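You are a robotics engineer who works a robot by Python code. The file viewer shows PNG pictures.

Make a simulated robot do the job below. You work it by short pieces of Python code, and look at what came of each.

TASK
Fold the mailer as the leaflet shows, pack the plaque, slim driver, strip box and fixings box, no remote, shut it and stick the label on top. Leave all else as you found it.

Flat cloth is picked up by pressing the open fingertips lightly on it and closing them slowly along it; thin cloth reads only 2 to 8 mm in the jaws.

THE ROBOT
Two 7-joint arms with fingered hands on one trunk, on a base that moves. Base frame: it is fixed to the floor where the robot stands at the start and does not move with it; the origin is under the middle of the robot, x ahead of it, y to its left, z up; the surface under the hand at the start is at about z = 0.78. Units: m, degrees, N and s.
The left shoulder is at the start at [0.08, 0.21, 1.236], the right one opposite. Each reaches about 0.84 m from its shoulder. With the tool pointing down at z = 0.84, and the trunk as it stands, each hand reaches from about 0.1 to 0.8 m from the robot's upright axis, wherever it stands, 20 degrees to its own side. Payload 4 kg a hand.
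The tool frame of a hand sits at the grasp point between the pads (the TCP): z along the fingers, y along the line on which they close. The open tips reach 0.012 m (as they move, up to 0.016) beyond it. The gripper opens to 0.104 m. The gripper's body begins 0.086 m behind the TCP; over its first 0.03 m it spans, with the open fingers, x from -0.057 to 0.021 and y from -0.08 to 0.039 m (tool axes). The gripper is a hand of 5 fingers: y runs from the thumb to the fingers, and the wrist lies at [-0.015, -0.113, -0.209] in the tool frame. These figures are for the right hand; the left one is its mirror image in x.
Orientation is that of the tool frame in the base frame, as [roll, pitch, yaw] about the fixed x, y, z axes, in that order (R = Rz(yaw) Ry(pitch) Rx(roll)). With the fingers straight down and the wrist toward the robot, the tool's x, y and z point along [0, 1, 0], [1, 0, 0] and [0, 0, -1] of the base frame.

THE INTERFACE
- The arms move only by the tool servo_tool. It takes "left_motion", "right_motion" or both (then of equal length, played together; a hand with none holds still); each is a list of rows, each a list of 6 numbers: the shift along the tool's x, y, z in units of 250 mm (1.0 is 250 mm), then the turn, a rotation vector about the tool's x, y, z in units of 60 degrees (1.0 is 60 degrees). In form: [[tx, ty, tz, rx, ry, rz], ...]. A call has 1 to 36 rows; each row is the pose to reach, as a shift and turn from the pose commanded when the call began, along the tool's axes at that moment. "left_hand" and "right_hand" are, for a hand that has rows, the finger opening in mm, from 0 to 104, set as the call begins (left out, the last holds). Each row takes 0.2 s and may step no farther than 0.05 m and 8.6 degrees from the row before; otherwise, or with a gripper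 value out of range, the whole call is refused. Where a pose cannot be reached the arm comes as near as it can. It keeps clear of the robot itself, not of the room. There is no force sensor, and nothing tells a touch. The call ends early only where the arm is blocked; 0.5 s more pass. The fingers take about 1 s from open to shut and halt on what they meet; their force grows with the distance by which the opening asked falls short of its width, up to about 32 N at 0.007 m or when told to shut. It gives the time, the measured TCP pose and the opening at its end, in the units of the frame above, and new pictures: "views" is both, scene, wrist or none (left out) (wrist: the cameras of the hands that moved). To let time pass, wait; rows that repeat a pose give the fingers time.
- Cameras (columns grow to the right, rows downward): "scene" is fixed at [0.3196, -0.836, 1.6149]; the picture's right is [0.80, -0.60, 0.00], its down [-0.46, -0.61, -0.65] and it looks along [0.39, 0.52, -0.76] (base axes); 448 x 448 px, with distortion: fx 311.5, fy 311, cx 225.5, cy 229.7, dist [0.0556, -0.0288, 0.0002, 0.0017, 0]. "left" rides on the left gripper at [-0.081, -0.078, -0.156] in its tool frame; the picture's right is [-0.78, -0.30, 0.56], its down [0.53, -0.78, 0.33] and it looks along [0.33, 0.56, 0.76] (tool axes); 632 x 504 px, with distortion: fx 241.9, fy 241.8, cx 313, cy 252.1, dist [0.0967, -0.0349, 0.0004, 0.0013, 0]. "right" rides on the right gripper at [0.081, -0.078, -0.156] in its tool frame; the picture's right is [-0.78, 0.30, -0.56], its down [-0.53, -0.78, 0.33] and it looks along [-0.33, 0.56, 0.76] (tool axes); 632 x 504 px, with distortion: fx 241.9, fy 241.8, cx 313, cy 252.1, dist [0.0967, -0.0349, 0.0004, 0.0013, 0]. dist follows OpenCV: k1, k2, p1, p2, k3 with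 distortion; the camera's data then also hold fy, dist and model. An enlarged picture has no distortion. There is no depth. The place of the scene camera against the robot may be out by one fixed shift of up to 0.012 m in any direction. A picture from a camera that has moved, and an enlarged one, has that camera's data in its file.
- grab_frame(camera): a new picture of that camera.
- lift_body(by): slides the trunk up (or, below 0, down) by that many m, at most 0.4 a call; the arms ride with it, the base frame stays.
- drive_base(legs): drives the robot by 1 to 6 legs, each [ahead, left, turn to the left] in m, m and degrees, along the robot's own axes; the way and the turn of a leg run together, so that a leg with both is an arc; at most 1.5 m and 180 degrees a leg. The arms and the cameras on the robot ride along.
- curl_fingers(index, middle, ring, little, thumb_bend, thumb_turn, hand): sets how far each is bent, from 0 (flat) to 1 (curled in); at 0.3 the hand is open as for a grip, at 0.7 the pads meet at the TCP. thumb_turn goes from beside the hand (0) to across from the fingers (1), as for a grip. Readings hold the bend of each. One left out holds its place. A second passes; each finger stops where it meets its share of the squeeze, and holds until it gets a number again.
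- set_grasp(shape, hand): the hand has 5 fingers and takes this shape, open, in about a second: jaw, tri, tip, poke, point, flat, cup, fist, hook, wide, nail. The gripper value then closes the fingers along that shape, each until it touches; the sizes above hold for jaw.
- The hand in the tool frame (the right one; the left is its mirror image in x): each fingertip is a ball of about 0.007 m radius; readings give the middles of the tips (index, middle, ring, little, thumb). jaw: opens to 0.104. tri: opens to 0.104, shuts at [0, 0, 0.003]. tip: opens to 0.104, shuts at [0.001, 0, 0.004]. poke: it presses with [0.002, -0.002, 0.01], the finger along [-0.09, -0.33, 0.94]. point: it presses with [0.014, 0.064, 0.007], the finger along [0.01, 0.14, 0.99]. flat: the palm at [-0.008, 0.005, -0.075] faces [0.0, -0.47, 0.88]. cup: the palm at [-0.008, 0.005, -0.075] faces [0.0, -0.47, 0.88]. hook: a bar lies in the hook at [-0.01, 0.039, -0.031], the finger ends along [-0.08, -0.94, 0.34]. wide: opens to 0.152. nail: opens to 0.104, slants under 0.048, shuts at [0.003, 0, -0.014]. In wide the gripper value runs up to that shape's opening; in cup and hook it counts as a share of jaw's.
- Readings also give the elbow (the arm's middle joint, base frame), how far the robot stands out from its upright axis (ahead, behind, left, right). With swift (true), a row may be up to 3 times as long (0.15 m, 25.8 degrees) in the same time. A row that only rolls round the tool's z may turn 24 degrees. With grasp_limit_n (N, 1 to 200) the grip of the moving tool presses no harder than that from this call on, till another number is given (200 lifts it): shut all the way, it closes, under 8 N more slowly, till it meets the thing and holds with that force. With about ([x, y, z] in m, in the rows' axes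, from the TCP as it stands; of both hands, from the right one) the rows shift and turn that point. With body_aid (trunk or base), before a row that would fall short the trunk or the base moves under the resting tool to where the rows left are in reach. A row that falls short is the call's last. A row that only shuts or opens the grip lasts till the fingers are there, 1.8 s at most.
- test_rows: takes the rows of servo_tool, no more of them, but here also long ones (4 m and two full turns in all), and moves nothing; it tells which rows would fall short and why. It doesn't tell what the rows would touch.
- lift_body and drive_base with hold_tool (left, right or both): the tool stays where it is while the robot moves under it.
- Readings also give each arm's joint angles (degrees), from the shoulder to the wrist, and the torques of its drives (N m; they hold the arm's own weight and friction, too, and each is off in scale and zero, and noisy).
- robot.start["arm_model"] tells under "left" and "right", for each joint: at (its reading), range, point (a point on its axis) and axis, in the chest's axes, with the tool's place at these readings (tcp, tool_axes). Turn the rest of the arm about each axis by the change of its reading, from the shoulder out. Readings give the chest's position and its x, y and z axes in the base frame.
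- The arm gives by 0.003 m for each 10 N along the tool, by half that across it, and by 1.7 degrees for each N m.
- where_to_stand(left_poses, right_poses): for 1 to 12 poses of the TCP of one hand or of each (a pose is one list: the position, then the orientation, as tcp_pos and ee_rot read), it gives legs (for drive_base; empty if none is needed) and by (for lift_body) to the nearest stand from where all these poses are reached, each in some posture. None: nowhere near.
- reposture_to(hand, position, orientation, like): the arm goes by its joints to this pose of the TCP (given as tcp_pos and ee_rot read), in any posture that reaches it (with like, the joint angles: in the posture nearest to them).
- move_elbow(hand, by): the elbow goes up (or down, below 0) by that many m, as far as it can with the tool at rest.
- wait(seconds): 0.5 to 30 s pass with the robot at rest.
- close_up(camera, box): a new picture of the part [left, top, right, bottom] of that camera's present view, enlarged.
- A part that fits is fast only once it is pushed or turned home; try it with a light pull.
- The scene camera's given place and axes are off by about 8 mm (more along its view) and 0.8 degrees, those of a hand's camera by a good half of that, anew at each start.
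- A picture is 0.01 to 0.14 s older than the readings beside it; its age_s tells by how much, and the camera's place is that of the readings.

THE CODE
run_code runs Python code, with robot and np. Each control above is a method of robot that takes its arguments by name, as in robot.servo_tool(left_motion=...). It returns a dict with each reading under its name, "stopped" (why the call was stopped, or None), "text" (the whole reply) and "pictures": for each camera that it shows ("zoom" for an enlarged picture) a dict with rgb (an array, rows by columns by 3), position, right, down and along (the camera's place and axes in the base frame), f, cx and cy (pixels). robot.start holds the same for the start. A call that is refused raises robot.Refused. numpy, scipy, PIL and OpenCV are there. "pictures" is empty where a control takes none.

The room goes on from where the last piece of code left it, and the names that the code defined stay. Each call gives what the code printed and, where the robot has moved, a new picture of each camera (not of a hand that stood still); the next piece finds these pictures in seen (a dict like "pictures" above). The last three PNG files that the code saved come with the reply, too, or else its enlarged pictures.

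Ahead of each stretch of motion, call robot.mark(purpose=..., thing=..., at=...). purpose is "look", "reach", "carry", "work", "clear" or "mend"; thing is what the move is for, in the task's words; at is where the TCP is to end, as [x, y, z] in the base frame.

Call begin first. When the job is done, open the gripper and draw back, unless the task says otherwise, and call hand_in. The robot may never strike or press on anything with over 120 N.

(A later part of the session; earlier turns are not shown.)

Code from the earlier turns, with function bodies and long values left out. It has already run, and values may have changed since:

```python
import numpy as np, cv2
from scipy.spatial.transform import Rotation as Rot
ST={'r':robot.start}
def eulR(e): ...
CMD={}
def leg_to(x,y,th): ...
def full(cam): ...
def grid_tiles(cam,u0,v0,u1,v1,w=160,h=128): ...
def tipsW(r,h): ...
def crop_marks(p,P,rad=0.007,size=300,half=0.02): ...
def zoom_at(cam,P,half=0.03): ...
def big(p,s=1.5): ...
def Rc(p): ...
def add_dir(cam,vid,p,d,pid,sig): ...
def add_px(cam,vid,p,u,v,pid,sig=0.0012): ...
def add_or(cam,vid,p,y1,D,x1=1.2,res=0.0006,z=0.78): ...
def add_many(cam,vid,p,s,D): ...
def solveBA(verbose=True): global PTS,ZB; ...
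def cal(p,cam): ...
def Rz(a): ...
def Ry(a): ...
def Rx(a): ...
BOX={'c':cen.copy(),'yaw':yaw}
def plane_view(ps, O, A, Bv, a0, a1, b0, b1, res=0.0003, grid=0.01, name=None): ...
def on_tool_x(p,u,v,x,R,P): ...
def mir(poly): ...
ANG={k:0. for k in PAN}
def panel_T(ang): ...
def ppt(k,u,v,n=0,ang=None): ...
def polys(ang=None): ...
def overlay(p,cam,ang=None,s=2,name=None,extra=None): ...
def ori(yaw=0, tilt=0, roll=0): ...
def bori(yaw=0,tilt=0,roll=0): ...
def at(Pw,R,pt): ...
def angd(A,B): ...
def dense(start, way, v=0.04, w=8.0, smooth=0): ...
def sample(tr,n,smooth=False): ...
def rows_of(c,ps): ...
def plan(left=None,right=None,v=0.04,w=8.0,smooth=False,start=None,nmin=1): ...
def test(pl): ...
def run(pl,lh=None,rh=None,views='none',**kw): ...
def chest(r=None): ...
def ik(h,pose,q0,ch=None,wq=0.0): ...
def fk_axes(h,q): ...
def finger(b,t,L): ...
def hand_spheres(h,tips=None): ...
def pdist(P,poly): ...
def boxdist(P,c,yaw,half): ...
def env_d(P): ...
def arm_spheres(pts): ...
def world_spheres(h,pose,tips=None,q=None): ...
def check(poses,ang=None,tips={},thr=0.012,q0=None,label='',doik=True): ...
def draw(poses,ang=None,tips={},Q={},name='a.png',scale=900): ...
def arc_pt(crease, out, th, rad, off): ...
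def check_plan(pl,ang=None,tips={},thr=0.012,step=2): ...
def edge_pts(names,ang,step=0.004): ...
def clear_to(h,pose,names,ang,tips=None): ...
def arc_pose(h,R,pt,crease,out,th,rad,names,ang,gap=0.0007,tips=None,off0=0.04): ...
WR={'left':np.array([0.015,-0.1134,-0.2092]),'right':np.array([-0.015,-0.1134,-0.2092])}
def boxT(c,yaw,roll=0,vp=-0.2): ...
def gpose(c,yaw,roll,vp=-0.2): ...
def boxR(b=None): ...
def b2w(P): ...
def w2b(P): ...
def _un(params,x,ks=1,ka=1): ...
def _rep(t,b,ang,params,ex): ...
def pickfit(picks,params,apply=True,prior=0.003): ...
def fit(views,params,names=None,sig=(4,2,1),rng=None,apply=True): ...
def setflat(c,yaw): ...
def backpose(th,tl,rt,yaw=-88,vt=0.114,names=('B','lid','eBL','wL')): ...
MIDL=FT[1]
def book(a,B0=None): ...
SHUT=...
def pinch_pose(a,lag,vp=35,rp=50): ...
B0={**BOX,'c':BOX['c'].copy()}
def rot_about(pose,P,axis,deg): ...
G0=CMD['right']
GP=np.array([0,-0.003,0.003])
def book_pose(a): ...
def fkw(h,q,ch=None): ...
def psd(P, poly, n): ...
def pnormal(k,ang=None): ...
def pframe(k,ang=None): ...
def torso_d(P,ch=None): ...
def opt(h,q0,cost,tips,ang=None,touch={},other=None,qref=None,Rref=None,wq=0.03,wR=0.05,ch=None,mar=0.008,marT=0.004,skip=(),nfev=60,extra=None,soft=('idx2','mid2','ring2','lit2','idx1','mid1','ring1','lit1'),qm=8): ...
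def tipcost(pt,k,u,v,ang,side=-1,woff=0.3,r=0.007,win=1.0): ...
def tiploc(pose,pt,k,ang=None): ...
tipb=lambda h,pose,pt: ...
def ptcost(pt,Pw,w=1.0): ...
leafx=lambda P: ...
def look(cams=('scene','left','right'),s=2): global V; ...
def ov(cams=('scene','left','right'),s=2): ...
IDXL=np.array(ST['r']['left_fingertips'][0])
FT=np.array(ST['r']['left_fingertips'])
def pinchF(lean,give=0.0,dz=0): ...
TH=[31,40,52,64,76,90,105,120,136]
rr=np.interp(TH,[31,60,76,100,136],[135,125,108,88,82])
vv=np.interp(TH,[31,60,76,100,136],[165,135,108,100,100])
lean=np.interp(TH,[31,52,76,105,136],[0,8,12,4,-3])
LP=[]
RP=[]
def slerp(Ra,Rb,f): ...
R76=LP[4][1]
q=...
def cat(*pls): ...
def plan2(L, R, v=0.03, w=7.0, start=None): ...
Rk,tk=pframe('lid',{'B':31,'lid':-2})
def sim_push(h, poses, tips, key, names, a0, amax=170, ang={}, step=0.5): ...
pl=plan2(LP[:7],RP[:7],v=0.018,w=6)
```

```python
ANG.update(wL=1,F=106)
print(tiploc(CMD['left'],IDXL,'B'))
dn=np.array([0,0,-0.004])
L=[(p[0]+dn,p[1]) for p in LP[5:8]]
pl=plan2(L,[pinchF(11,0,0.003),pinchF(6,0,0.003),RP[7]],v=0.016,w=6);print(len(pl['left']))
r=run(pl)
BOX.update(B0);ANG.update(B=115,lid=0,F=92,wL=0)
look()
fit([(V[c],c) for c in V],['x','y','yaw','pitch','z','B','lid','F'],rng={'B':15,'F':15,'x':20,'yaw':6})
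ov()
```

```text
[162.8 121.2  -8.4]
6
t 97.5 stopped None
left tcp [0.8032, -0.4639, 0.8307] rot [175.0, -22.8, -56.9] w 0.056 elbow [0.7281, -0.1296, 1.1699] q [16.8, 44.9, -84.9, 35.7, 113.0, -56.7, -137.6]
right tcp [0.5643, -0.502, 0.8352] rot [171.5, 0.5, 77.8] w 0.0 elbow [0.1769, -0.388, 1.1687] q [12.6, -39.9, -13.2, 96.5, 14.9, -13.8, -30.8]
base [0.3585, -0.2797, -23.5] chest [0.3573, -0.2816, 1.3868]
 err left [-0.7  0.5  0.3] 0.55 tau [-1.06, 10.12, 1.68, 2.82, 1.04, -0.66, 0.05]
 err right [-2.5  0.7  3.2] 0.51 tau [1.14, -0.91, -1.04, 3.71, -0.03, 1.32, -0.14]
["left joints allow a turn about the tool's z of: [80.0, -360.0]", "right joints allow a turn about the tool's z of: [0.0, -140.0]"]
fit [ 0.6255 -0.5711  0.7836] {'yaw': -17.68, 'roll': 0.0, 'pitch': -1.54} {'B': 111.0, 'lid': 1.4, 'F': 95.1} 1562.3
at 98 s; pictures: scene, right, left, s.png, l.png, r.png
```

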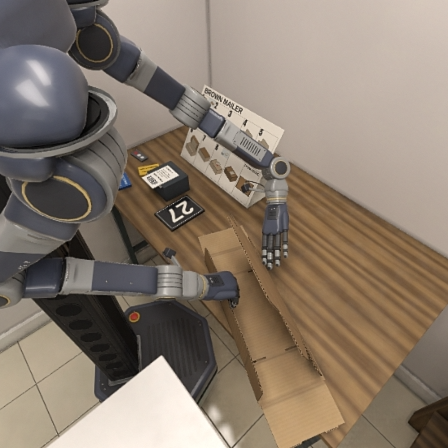

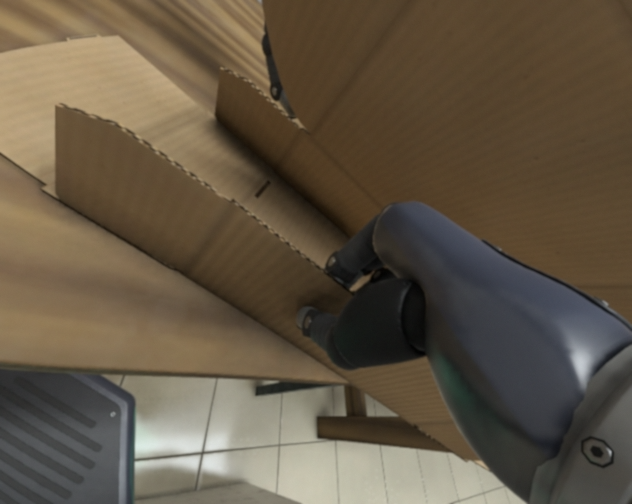

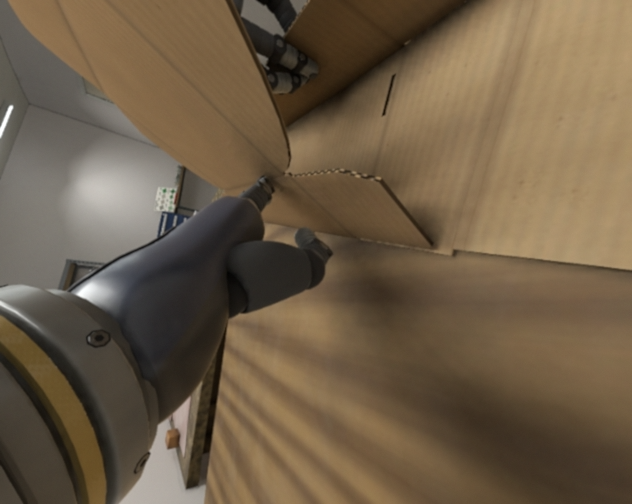

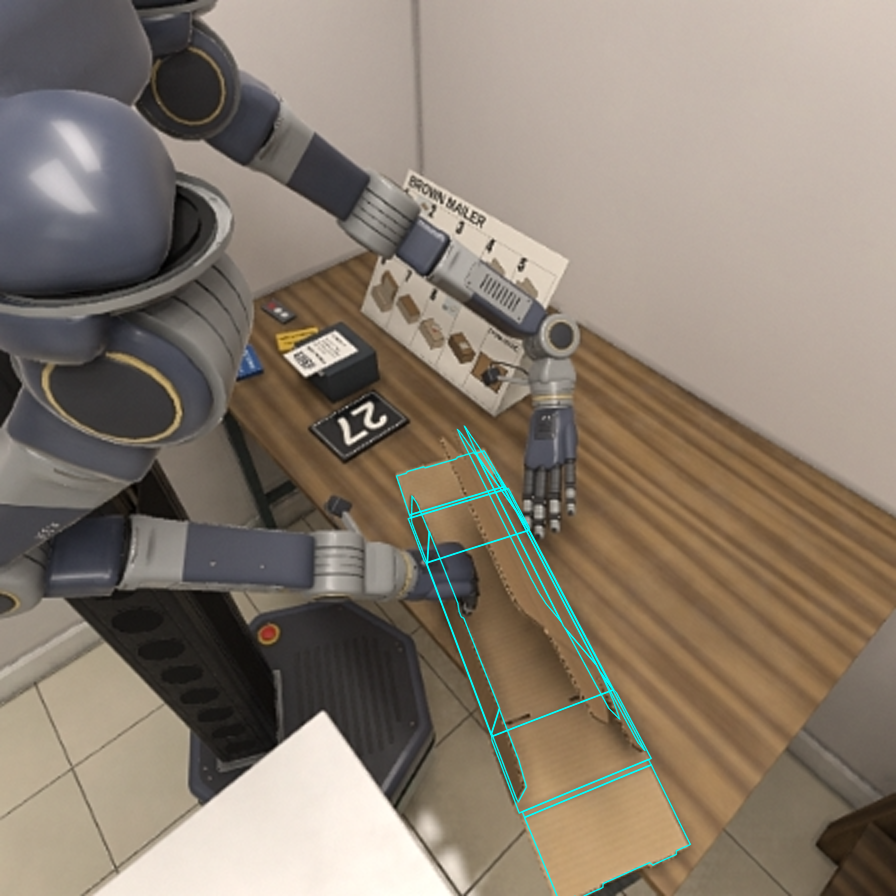

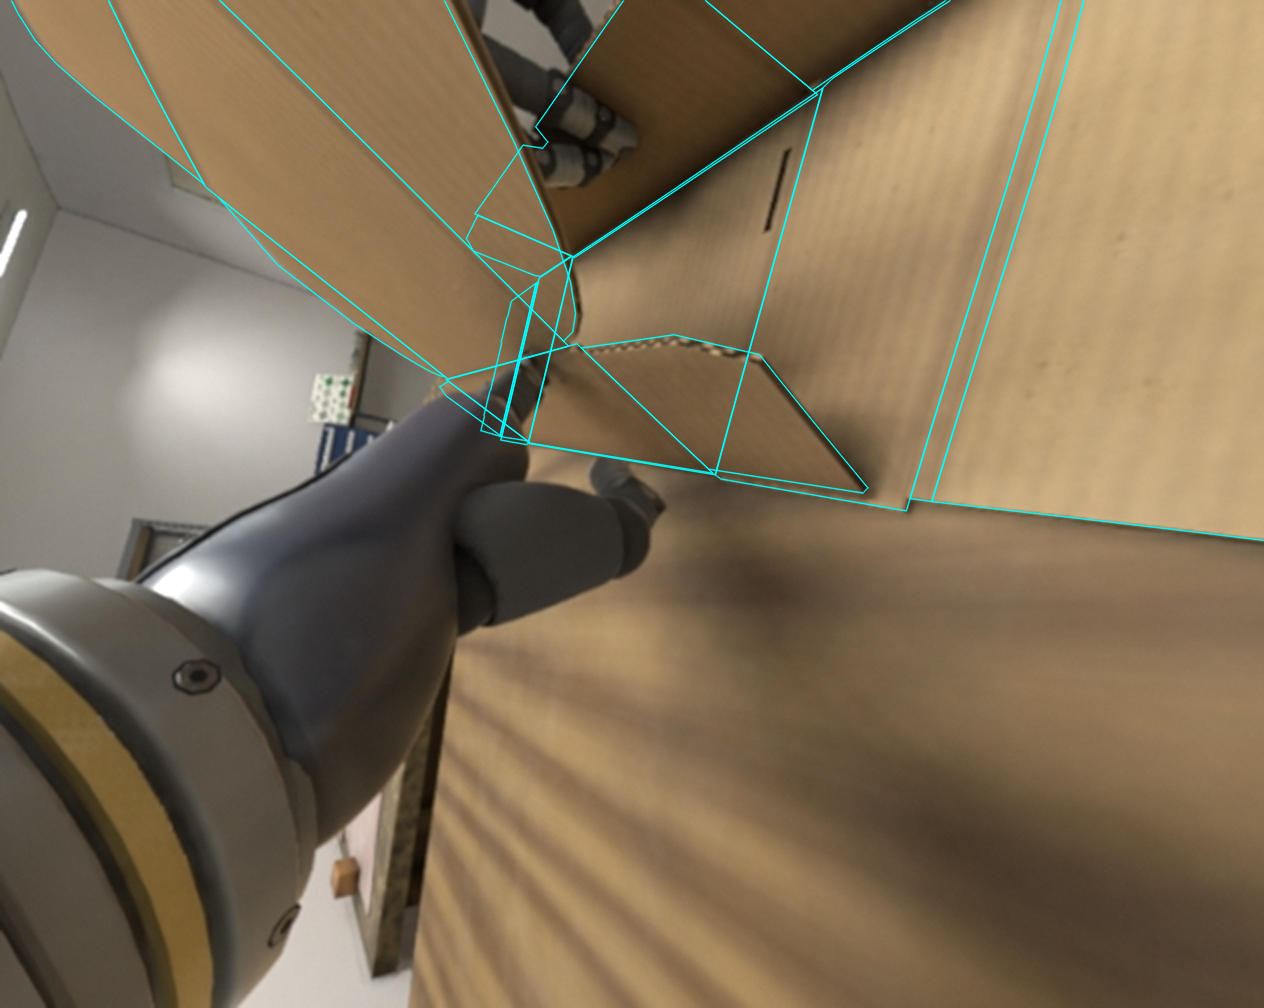

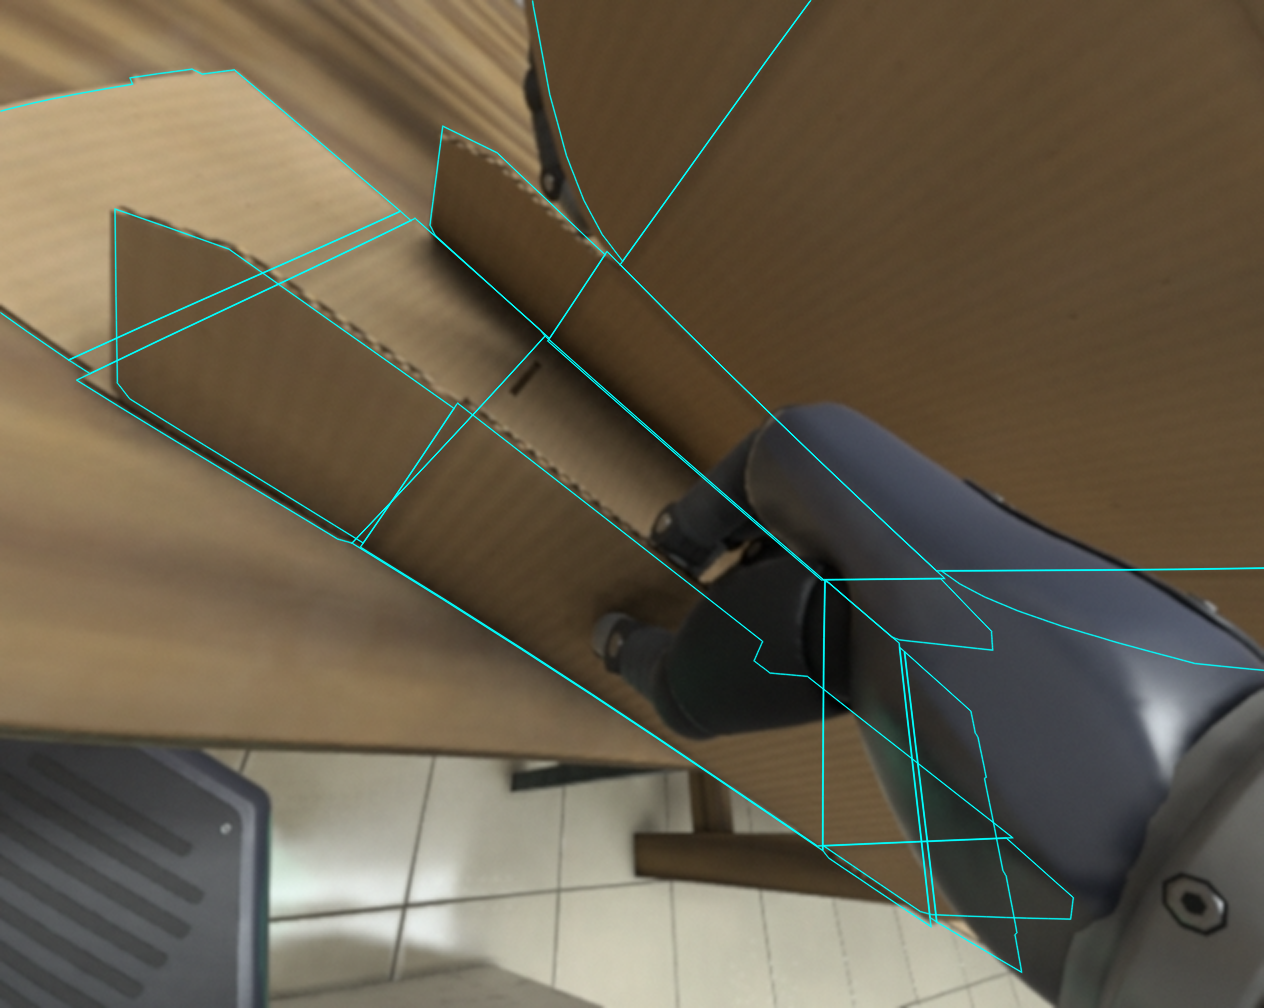

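```python
fit([(V[c],c) for c in V],['B','lid','tuck','wL','wR'],rng={'lid':8})
tl=np.array(ST['r']['left_fingertips']);print(tl.round(4).tolist())
cur=(np.array(ST['r']['left_tcp_pos']),eulR(ST['r']['left_ee_rot']))
print(tiploc(cur,tl[0],'B'),tiploc(cur,tl[1],'B'))
l0=tiploc(CMD['left'],tl[0],'B');Bnow=ANG['B']
L=[]
for th in (122,130,137):
    Rk,tk=pframe('B',{'B':th+BOX['pitch']*0});L.append(at(tk+Rk@(l0+[3,0,0])/1e3,slerp(CMD['left'][1],LP[8][1],(th-Bnow)/(137-Bnow)),tl[0]))
R_=[pinchF(-2,-8,0.003),pinchF(-3.5,-11,0.003),pinchF(-5,-13,0.003)]
check({'left':L[-1],'right':R_[-1]},{'B':136,'F':88},{},0.015)
pl=plan2(L,R_,v=0.012,w=4);print(len(pl['left']));test(pl)
```

```text
fit [ 0.6255 -0.5711  0.7836] {'yaw': -17.68, 'roll': 0.0, 'pitch': -1.54} {'B': 111.0, 'lid': 1.2, 'tuck': 1.5, 'wL': 3.6, 'wR': 1.4} 1579.6
[[-0.0061, 0.1001, -0.0298], [0.011, 0.1056, -0.0204], [0.0338, 0.0976, -0.0237], [0.0538, 0.076, -0.0359], [-0.0186, 0.03, -0.0265]]
[169.4  93.8  -5.8] [163.8  76.8 -15.3]
 l q[18, 42, -87, 38, 111, -55, -138] el[0.71, -0.12, 1.16]; l.idx2-B -3; l.th1-eBL 13; l.idx2-lid -2; l.idx1-wL 13; r q[-4, -40, -9, 88, 23, 10, -30] el[0.15, -0.44, 1.17]; r.th1-F -5; r.palm-lid 2; LR idx2-mid0 87
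4
every row is in reach
left fingertips at the last pose, as now bent (base frame): [[0.679, -0.492, 0.85], [0.684, -0.509, 0.843], [0.701, -0.521, 0.855], [0.729, -0.522, 0.872], [0.734, -0.446, 0.832]]
right fingertips at the last pose, as now bent (base frame): [[0.567, -0.497, 0.829], [0.562, -0.511, 0.831], [0.557, -0.528, 0.834], [0.551, -0.541, 0.846], [0.553, -0.499, 0.827]]
at 98 s; pictures: scene
```

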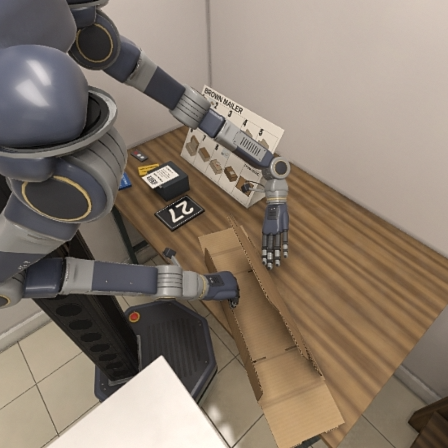

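```python
r=run(pl)
ANG.update(B=133,lid=1,F=88,wL=2,wR=0,tuck=0);BOX['pitch']=0;BOX['c'][2]=0.7825
look()
fit([(V[c],c) for c in V],['x','y','yaw','B','lid','F'],rng={'B':10,'F':15,'x':12,'lid':8})
ov()
```

```text
t 99.0 stopped None
left tcp [0.7715, -0.4546, 0.8145] rot [174.3, -21.8, -57.3] w 0.0602 elbow [0.7133, -0.1153, 1.1582] q [19.9, 41.2, -86.6, 39.5, 110.0, -55.0, -136.7]
right tcp [0.5611, -0.5013, 0.836] rot [159.5, 1.8, 77.4] w 0.0 elbow [0.1485, -0.4357, 1.1722] q [-2.8, -41.1, -9.4, 89.7, 20.5, 9.2, -27.7]
base [0.3585, -0.2797, -23.5] chest [0.3576, -0.2817, 1.3867]
 err left [-0.2  0.2  2.3] 0.76 tau [-1.09, 7.16, 0.85, 2.7, 0.41, -0.63, -0.12]
 err right [-1.7  0.1  3.8] 0.42 tau [0.25, -1.38, 0.12, 3.05, 0.14, 1.11, 0.1]
["left joints allow a turn about the tool's z of: [100.0, -220.0]", "right joints allow a turn about the tool's z of: [20.0, -80.0]"]
fit [ 0.636  -0.5692  0.7825] {'yaw': -14.27, 'roll': 0.0, 'pitch': 0.0} {'B': 134.4, 'lid': 3.1, 'F': 80.2} 1141.5
at 100 s; pictures: scene, right, left, s.png, l.png, r.png
```

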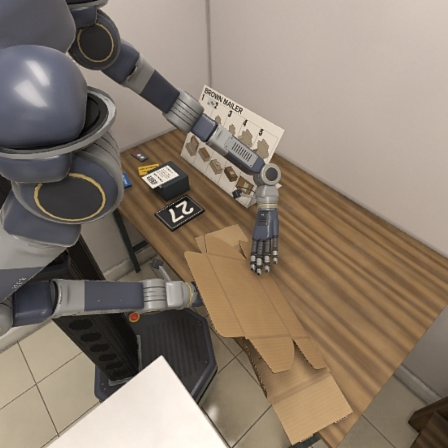

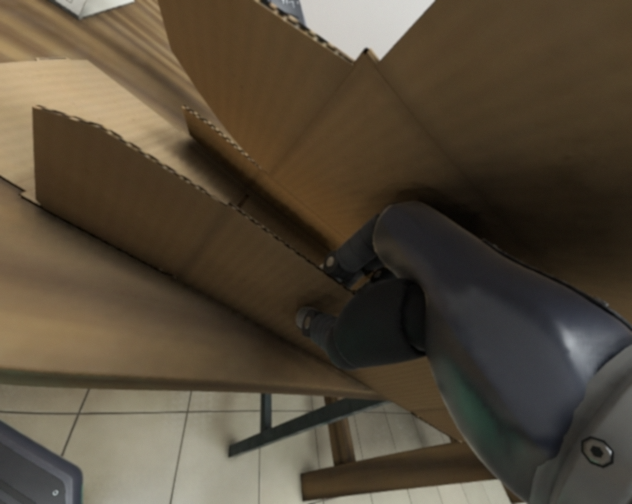

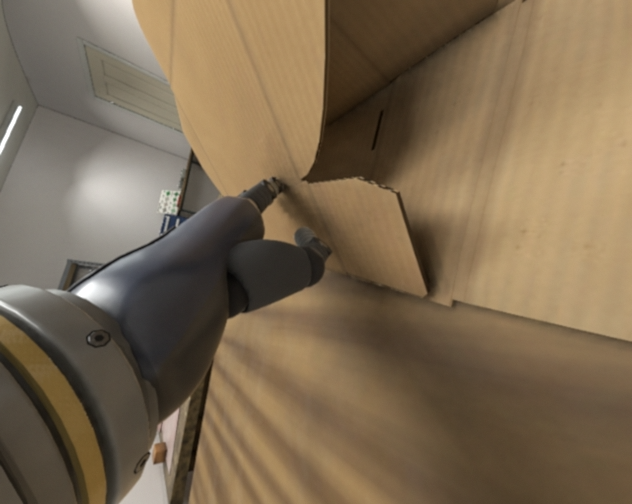

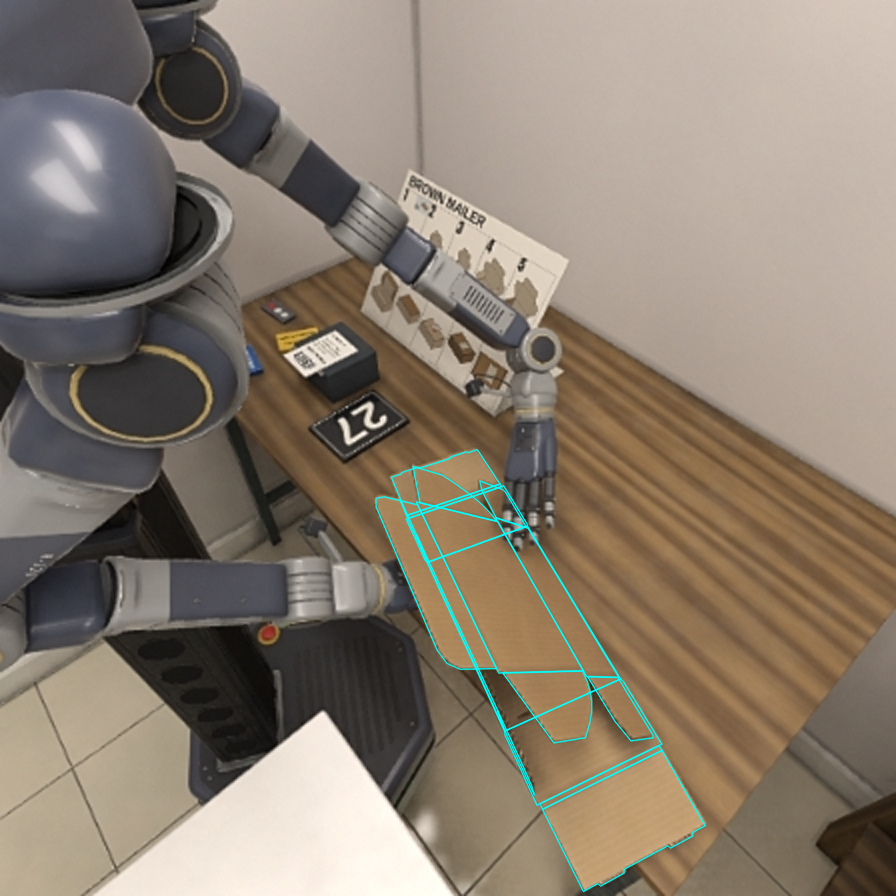

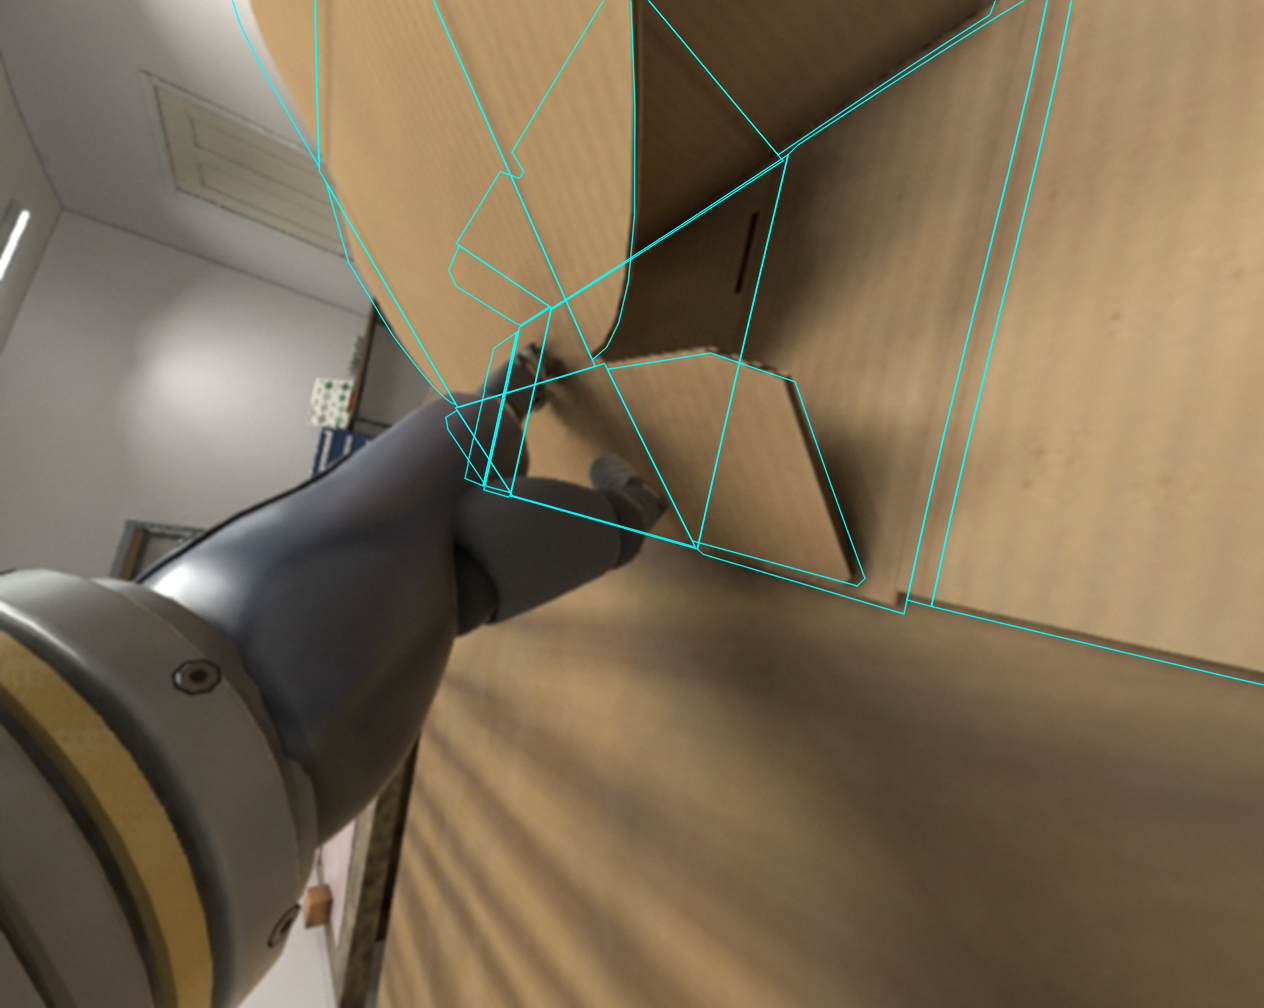

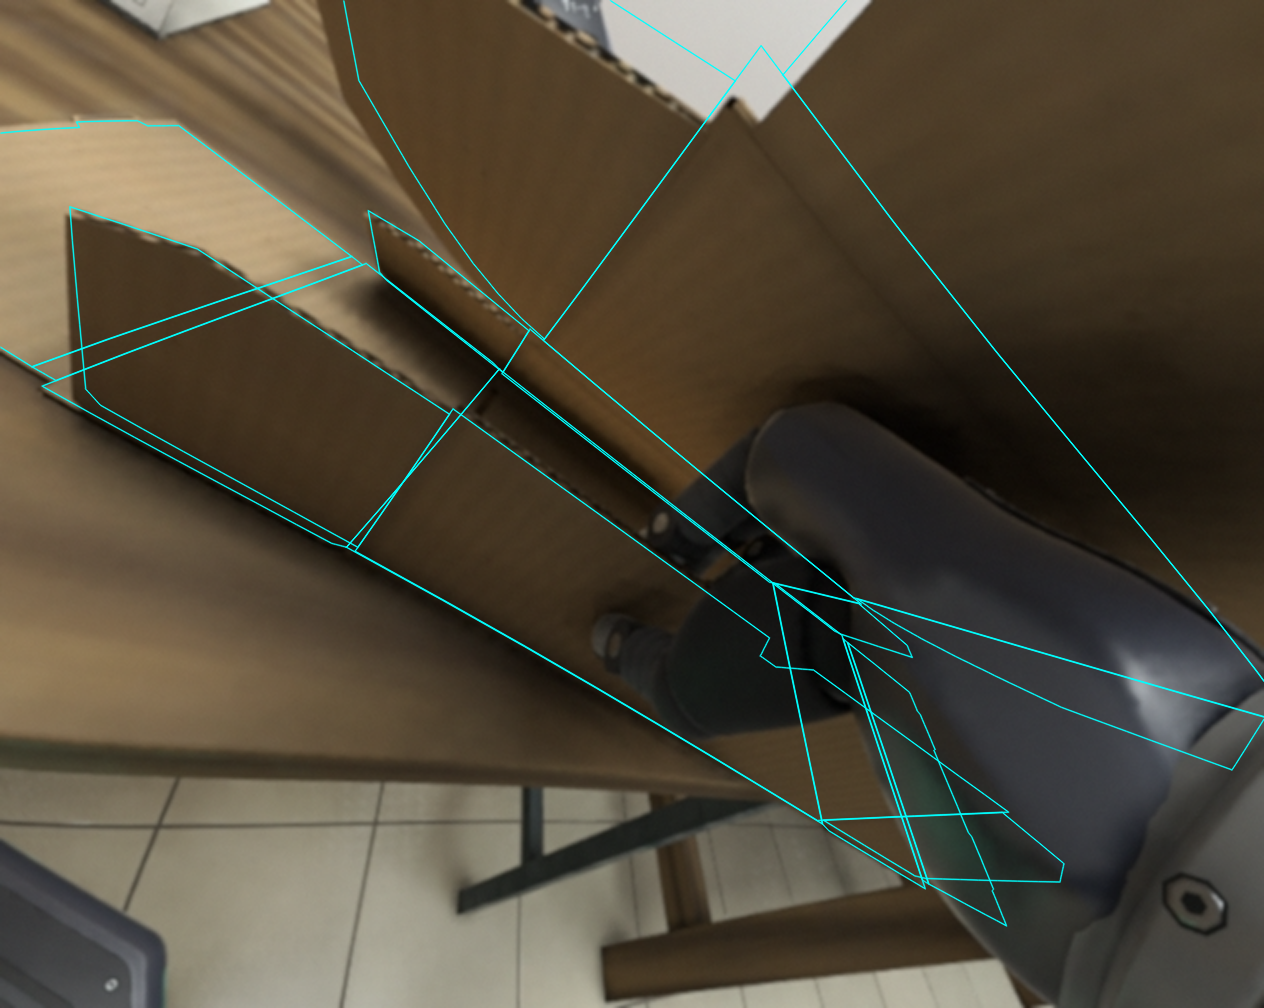

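```python
look()
fit([(V[c],c) for c in V],['x','y','z','yaw','pitch','roll','B','lid','F','tuck'],rng={'lid':6})
ov()
```

```text
fit [ 0.6358 -0.5693  0.7827] {'yaw': -14.14, 'roll': 0.16, 'pitch': -0.77} {'B': 137.0, 'lid': 1.2, 'F': 83.7, 'tuck': -1.6} 1309.2
at 100 s; pictures: s.png, l.png, r.png
```

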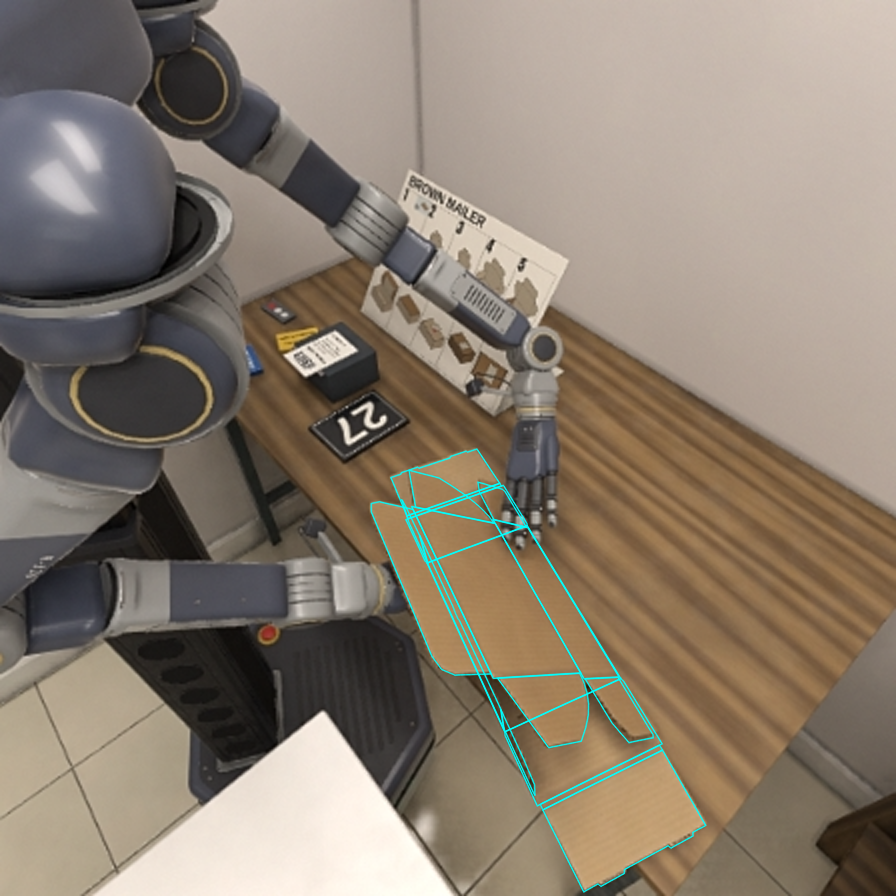

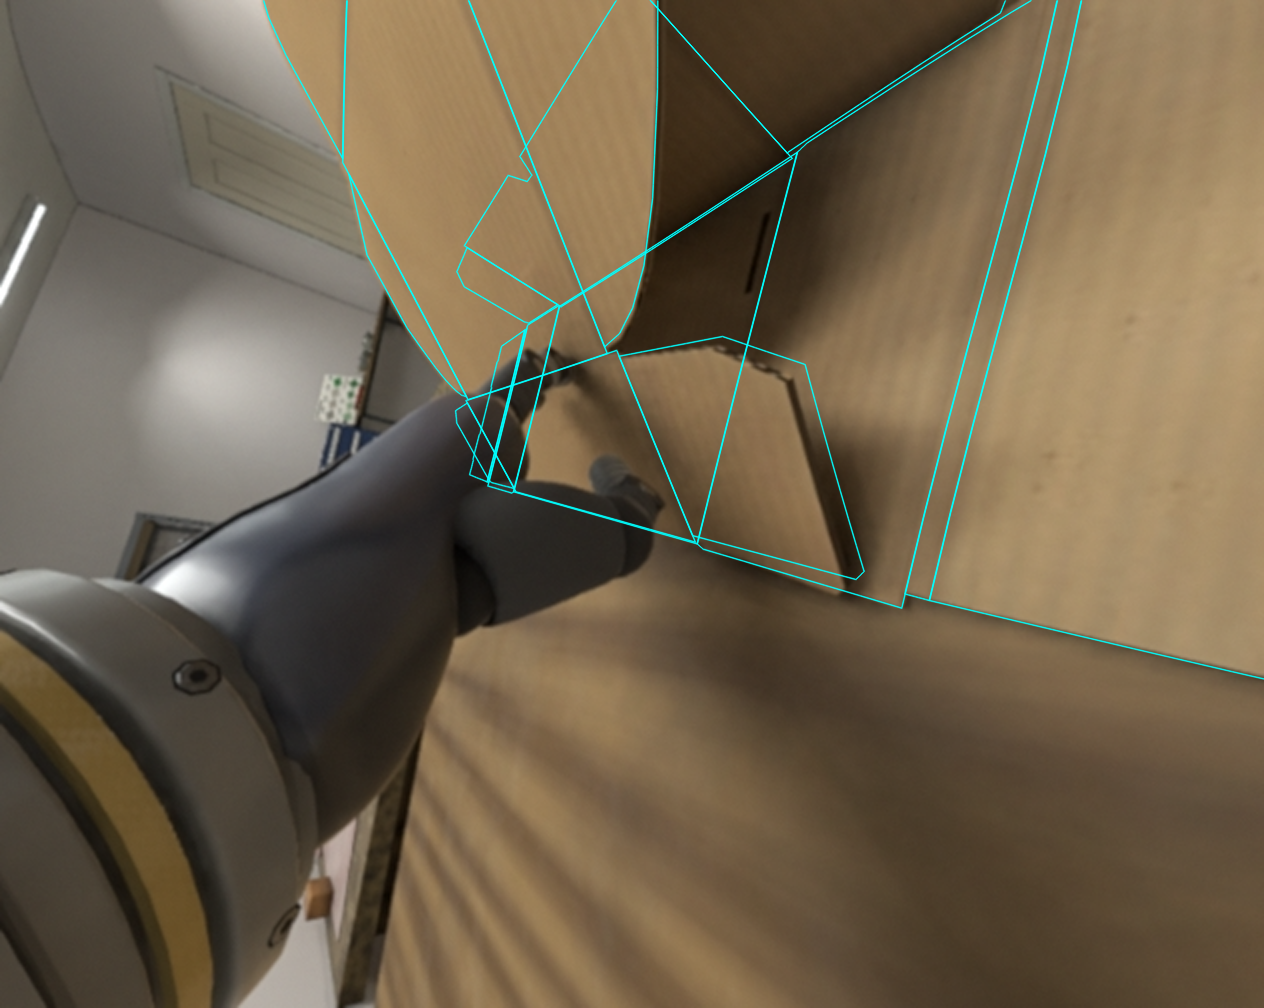

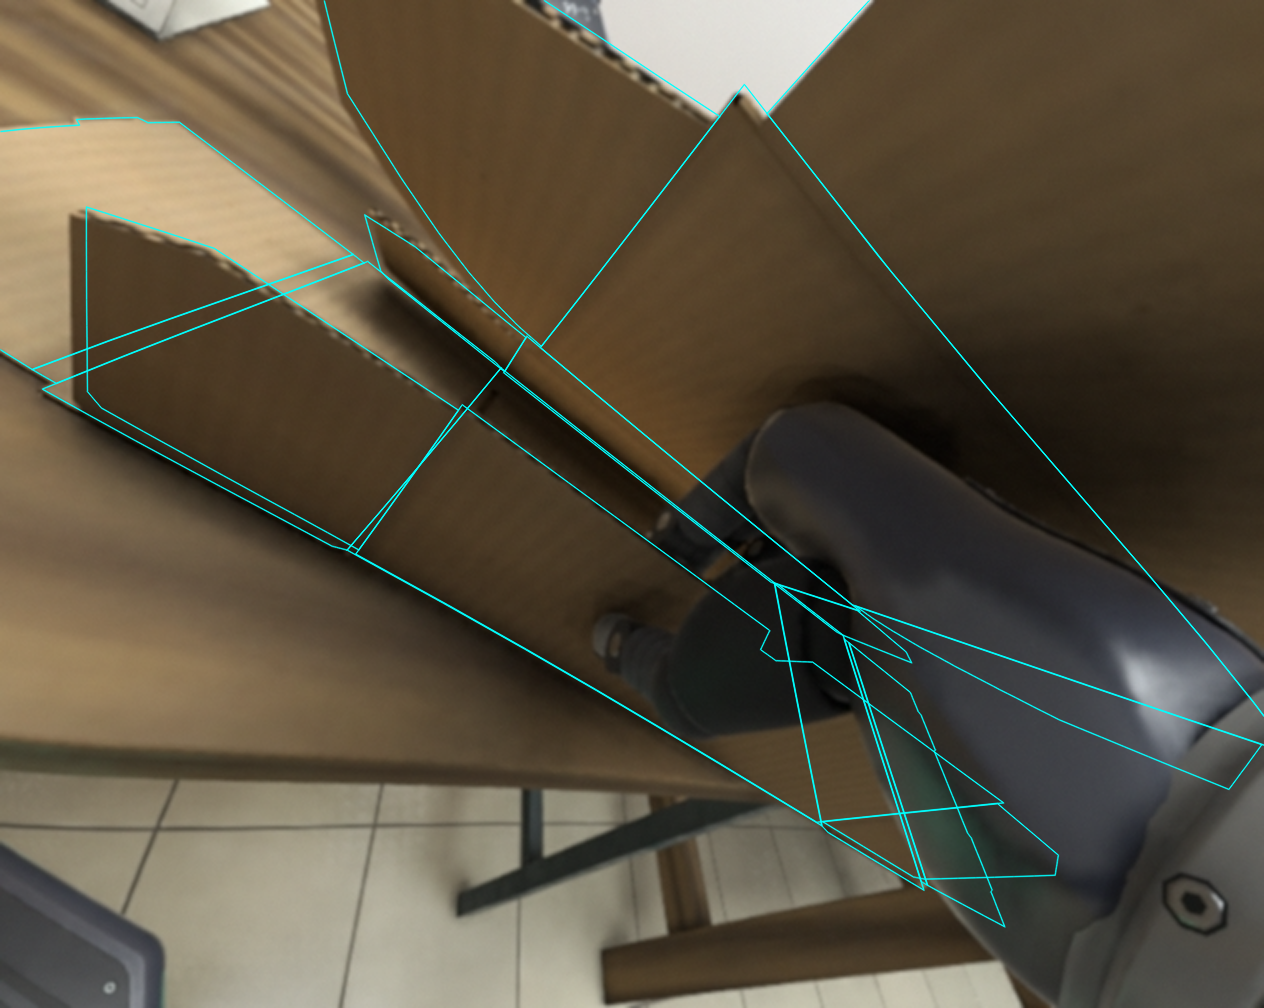

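```python
FT=np.array([[-0.012,0.0962,-0.024],[0.0103,0.107,-0.0195],[0.0337,0.0976,-0.0237],[0.054,0.076,-0.036],[-0.0186,0.03,-0.0264]]);MIDL=FT[1];IDXL=FT[0]
PEAK=dict(BOX);PEAK['c']=BOX['c'].copy()
setflat([0.636,-0.571],-15.5);ANG.update(B=90,F=86,lid=0,tuck=0,wL=0,wR=0,eBL=0,oL=0)
def push_path(h,tips,pt,panel,uv,key,angles,q0,R0,mid=0,ang={},touch=None,other=None,side=-1,woff=0.2,wR=0.08,vb=True,**kw):
    out=[None]*len(angles);qs=[None]*len(angles)
    order=list(range(mid,len(angles)))+list(range(mid-1,-1,-1))
    for i in order:
        j=None if i==mid else (i-1 if i>mid else i+1)
        q,Rp=(q0,R0) if j is None else (qs[j],out[j][1])
        a={**ang,**(angles[i] if key is None else {key:angles[i]})};u,v=uv(i) if callable(uv) else uv
        qs[i],out[i],c=opt(h,q,tipcost(pt,panel,u,v,a,side=side,woff=woff),tips,a,touch=touch or {panel:side},other=other,Rref=Rp,wR=wR,**kw)
        out[i]=(out[i][0],out[i][1]);INFO[i]=(round(c,1),a)
    if vb:
        for i in range(len(angles)):
            a=INFO[i][1];print(angles[i],INFO[i][0],tiploc(out[i],pt,panel,a),'wr',w2b(out[i][0]+out[i][1]@WR[h]).round(2),'dR',round(angd(out[i][1],out[max(i-1,0)][1])),end=' ')
            check({h:out[i]},a,{h:tips},0.006,{h:qs[i]},'')
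    return out,qs
INFO={}
def pinch_pose(h,v,r=0.05,dyaw=7,tilt=-3,F=None):
    P=b2w(ppt('F',-86.5-r*1000,v*1000,-0.75,None if F is None else {'F':F}));s=1 if h=='right' else -1
    return at(P,bori(s*dyaw,tilt,0),GP)
print(G0[0],pinch_pose('right',0.045)[0],angd(G0[1],pinch_pose('right',0.045,dyaw=3.2)[1]))
hr=pinch_pose('right',-0.03);qr,e,_=ik('right',hr,[20,-38,-17,98,8,-24,-28]);O=world_spheres('right',hr,SHUT,qr)[0]
PH=[0,15,30,45,60,75,90,105,120,136]
R0=CMD['left'][1];q0,e,_=ik('left',at(b2w([0.10,0.19,0.028]),R0,MIDL),ST['r']['left_joint angles'])
EB,EBq=push_path('left',FT,MIDL,'eBL',(113,188),'eBL',PH,q0,R0,other=O)
for i in (0,5,9): draw({'left':EB[i],'right':hr},{'eBL':PH[i]},{'left':FT,'right':SHUT},{'left':EBq[i],'right':qr},'p%d.png'%i,scale=700)
```

```text
[ 0.5679 -0.5031  0.8348] [ 0.5644 -0.504   0.8345] 6.000002143990872
0 2.3 [113.  188.   -8.6] wr [0.21 0.34 0.24] dR 0  l q[16, 50, -88, 24, 108, -61, -160] el[0.74, -0.13, 1.19]; l.idx2-eBL 1
15 0.0 [113.  188.   -7.7] wr [0.2  0.34 0.24] dR 2  l q[18, 49, -89, 26, 108, -62, -160] el[0.74, -0.13, 1.19]; l.mid2-eBL 1
30 0.0 [113.  188.   -7.7] wr [0.19 0.34 0.24] dR 2  l q[19, 48, -90, 28, 108, -62, -159] el[0.74, -0.12, 1.19]; l.mid2-eBL 1
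45 0.0 [113.  188.   -7.7] wr [0.19 0.33 0.23] dR 1  l q[19, 47, -90, 30, 107, -62, -158] el[0.74, -0.12, 1.18]; l.mid2-eBL 1
60 0.4 [113.2 188.1 -12. ] wr [0.18 0.32 0.23] dR 1  l q[18, 47, -90, 30, 108, -62, -158] el[0.73, -0.12, 1.18]; l.ring2-eBL 1
75 1.0 [113.1 187.8 -13.9] wr [0.17 0.34 0.21] dR 9  l q[21, 44, -88, 30, 110, -61, -157] el[0.72, -0.11, 1.17]; l.ring2-eBL 1
90 1.5 [113.2 187.7 -15. ] wr [0.15 0.36 0.19] dR 10  l q[24, 39, -86, 30, 113, -60, -156] el[0.7, -0.1, 1.15]; l.ring2-eBL 1
105 2.6 [113.2 188.  -18.9] wr [0.13 0.35 0.19] dR 3  l q[28, 37, -88, 36, 111, -56, -152] el[0.69, -0.09, 1.15]; l.ring2-eBL 1
120 3.6 [113.1 188.  -18.7] wr [0.07 0.36 0.18] dR 14  l q[47, 29, -94, 51, 104, -43, -157] el[0.64, -0.05, 1.13]; l.ring2-eBL 1
136 5.1 [113.1 188.  -23.3] wr [0.05 0.35 0.18] dR 6  l q[51, 25, -95, 53, 103, -39, -162] el[0.62, -0.04, 1.12]; l.lit2-eBL 0
at 100 s; pictures: p0.png, p5.png, p9.png
```

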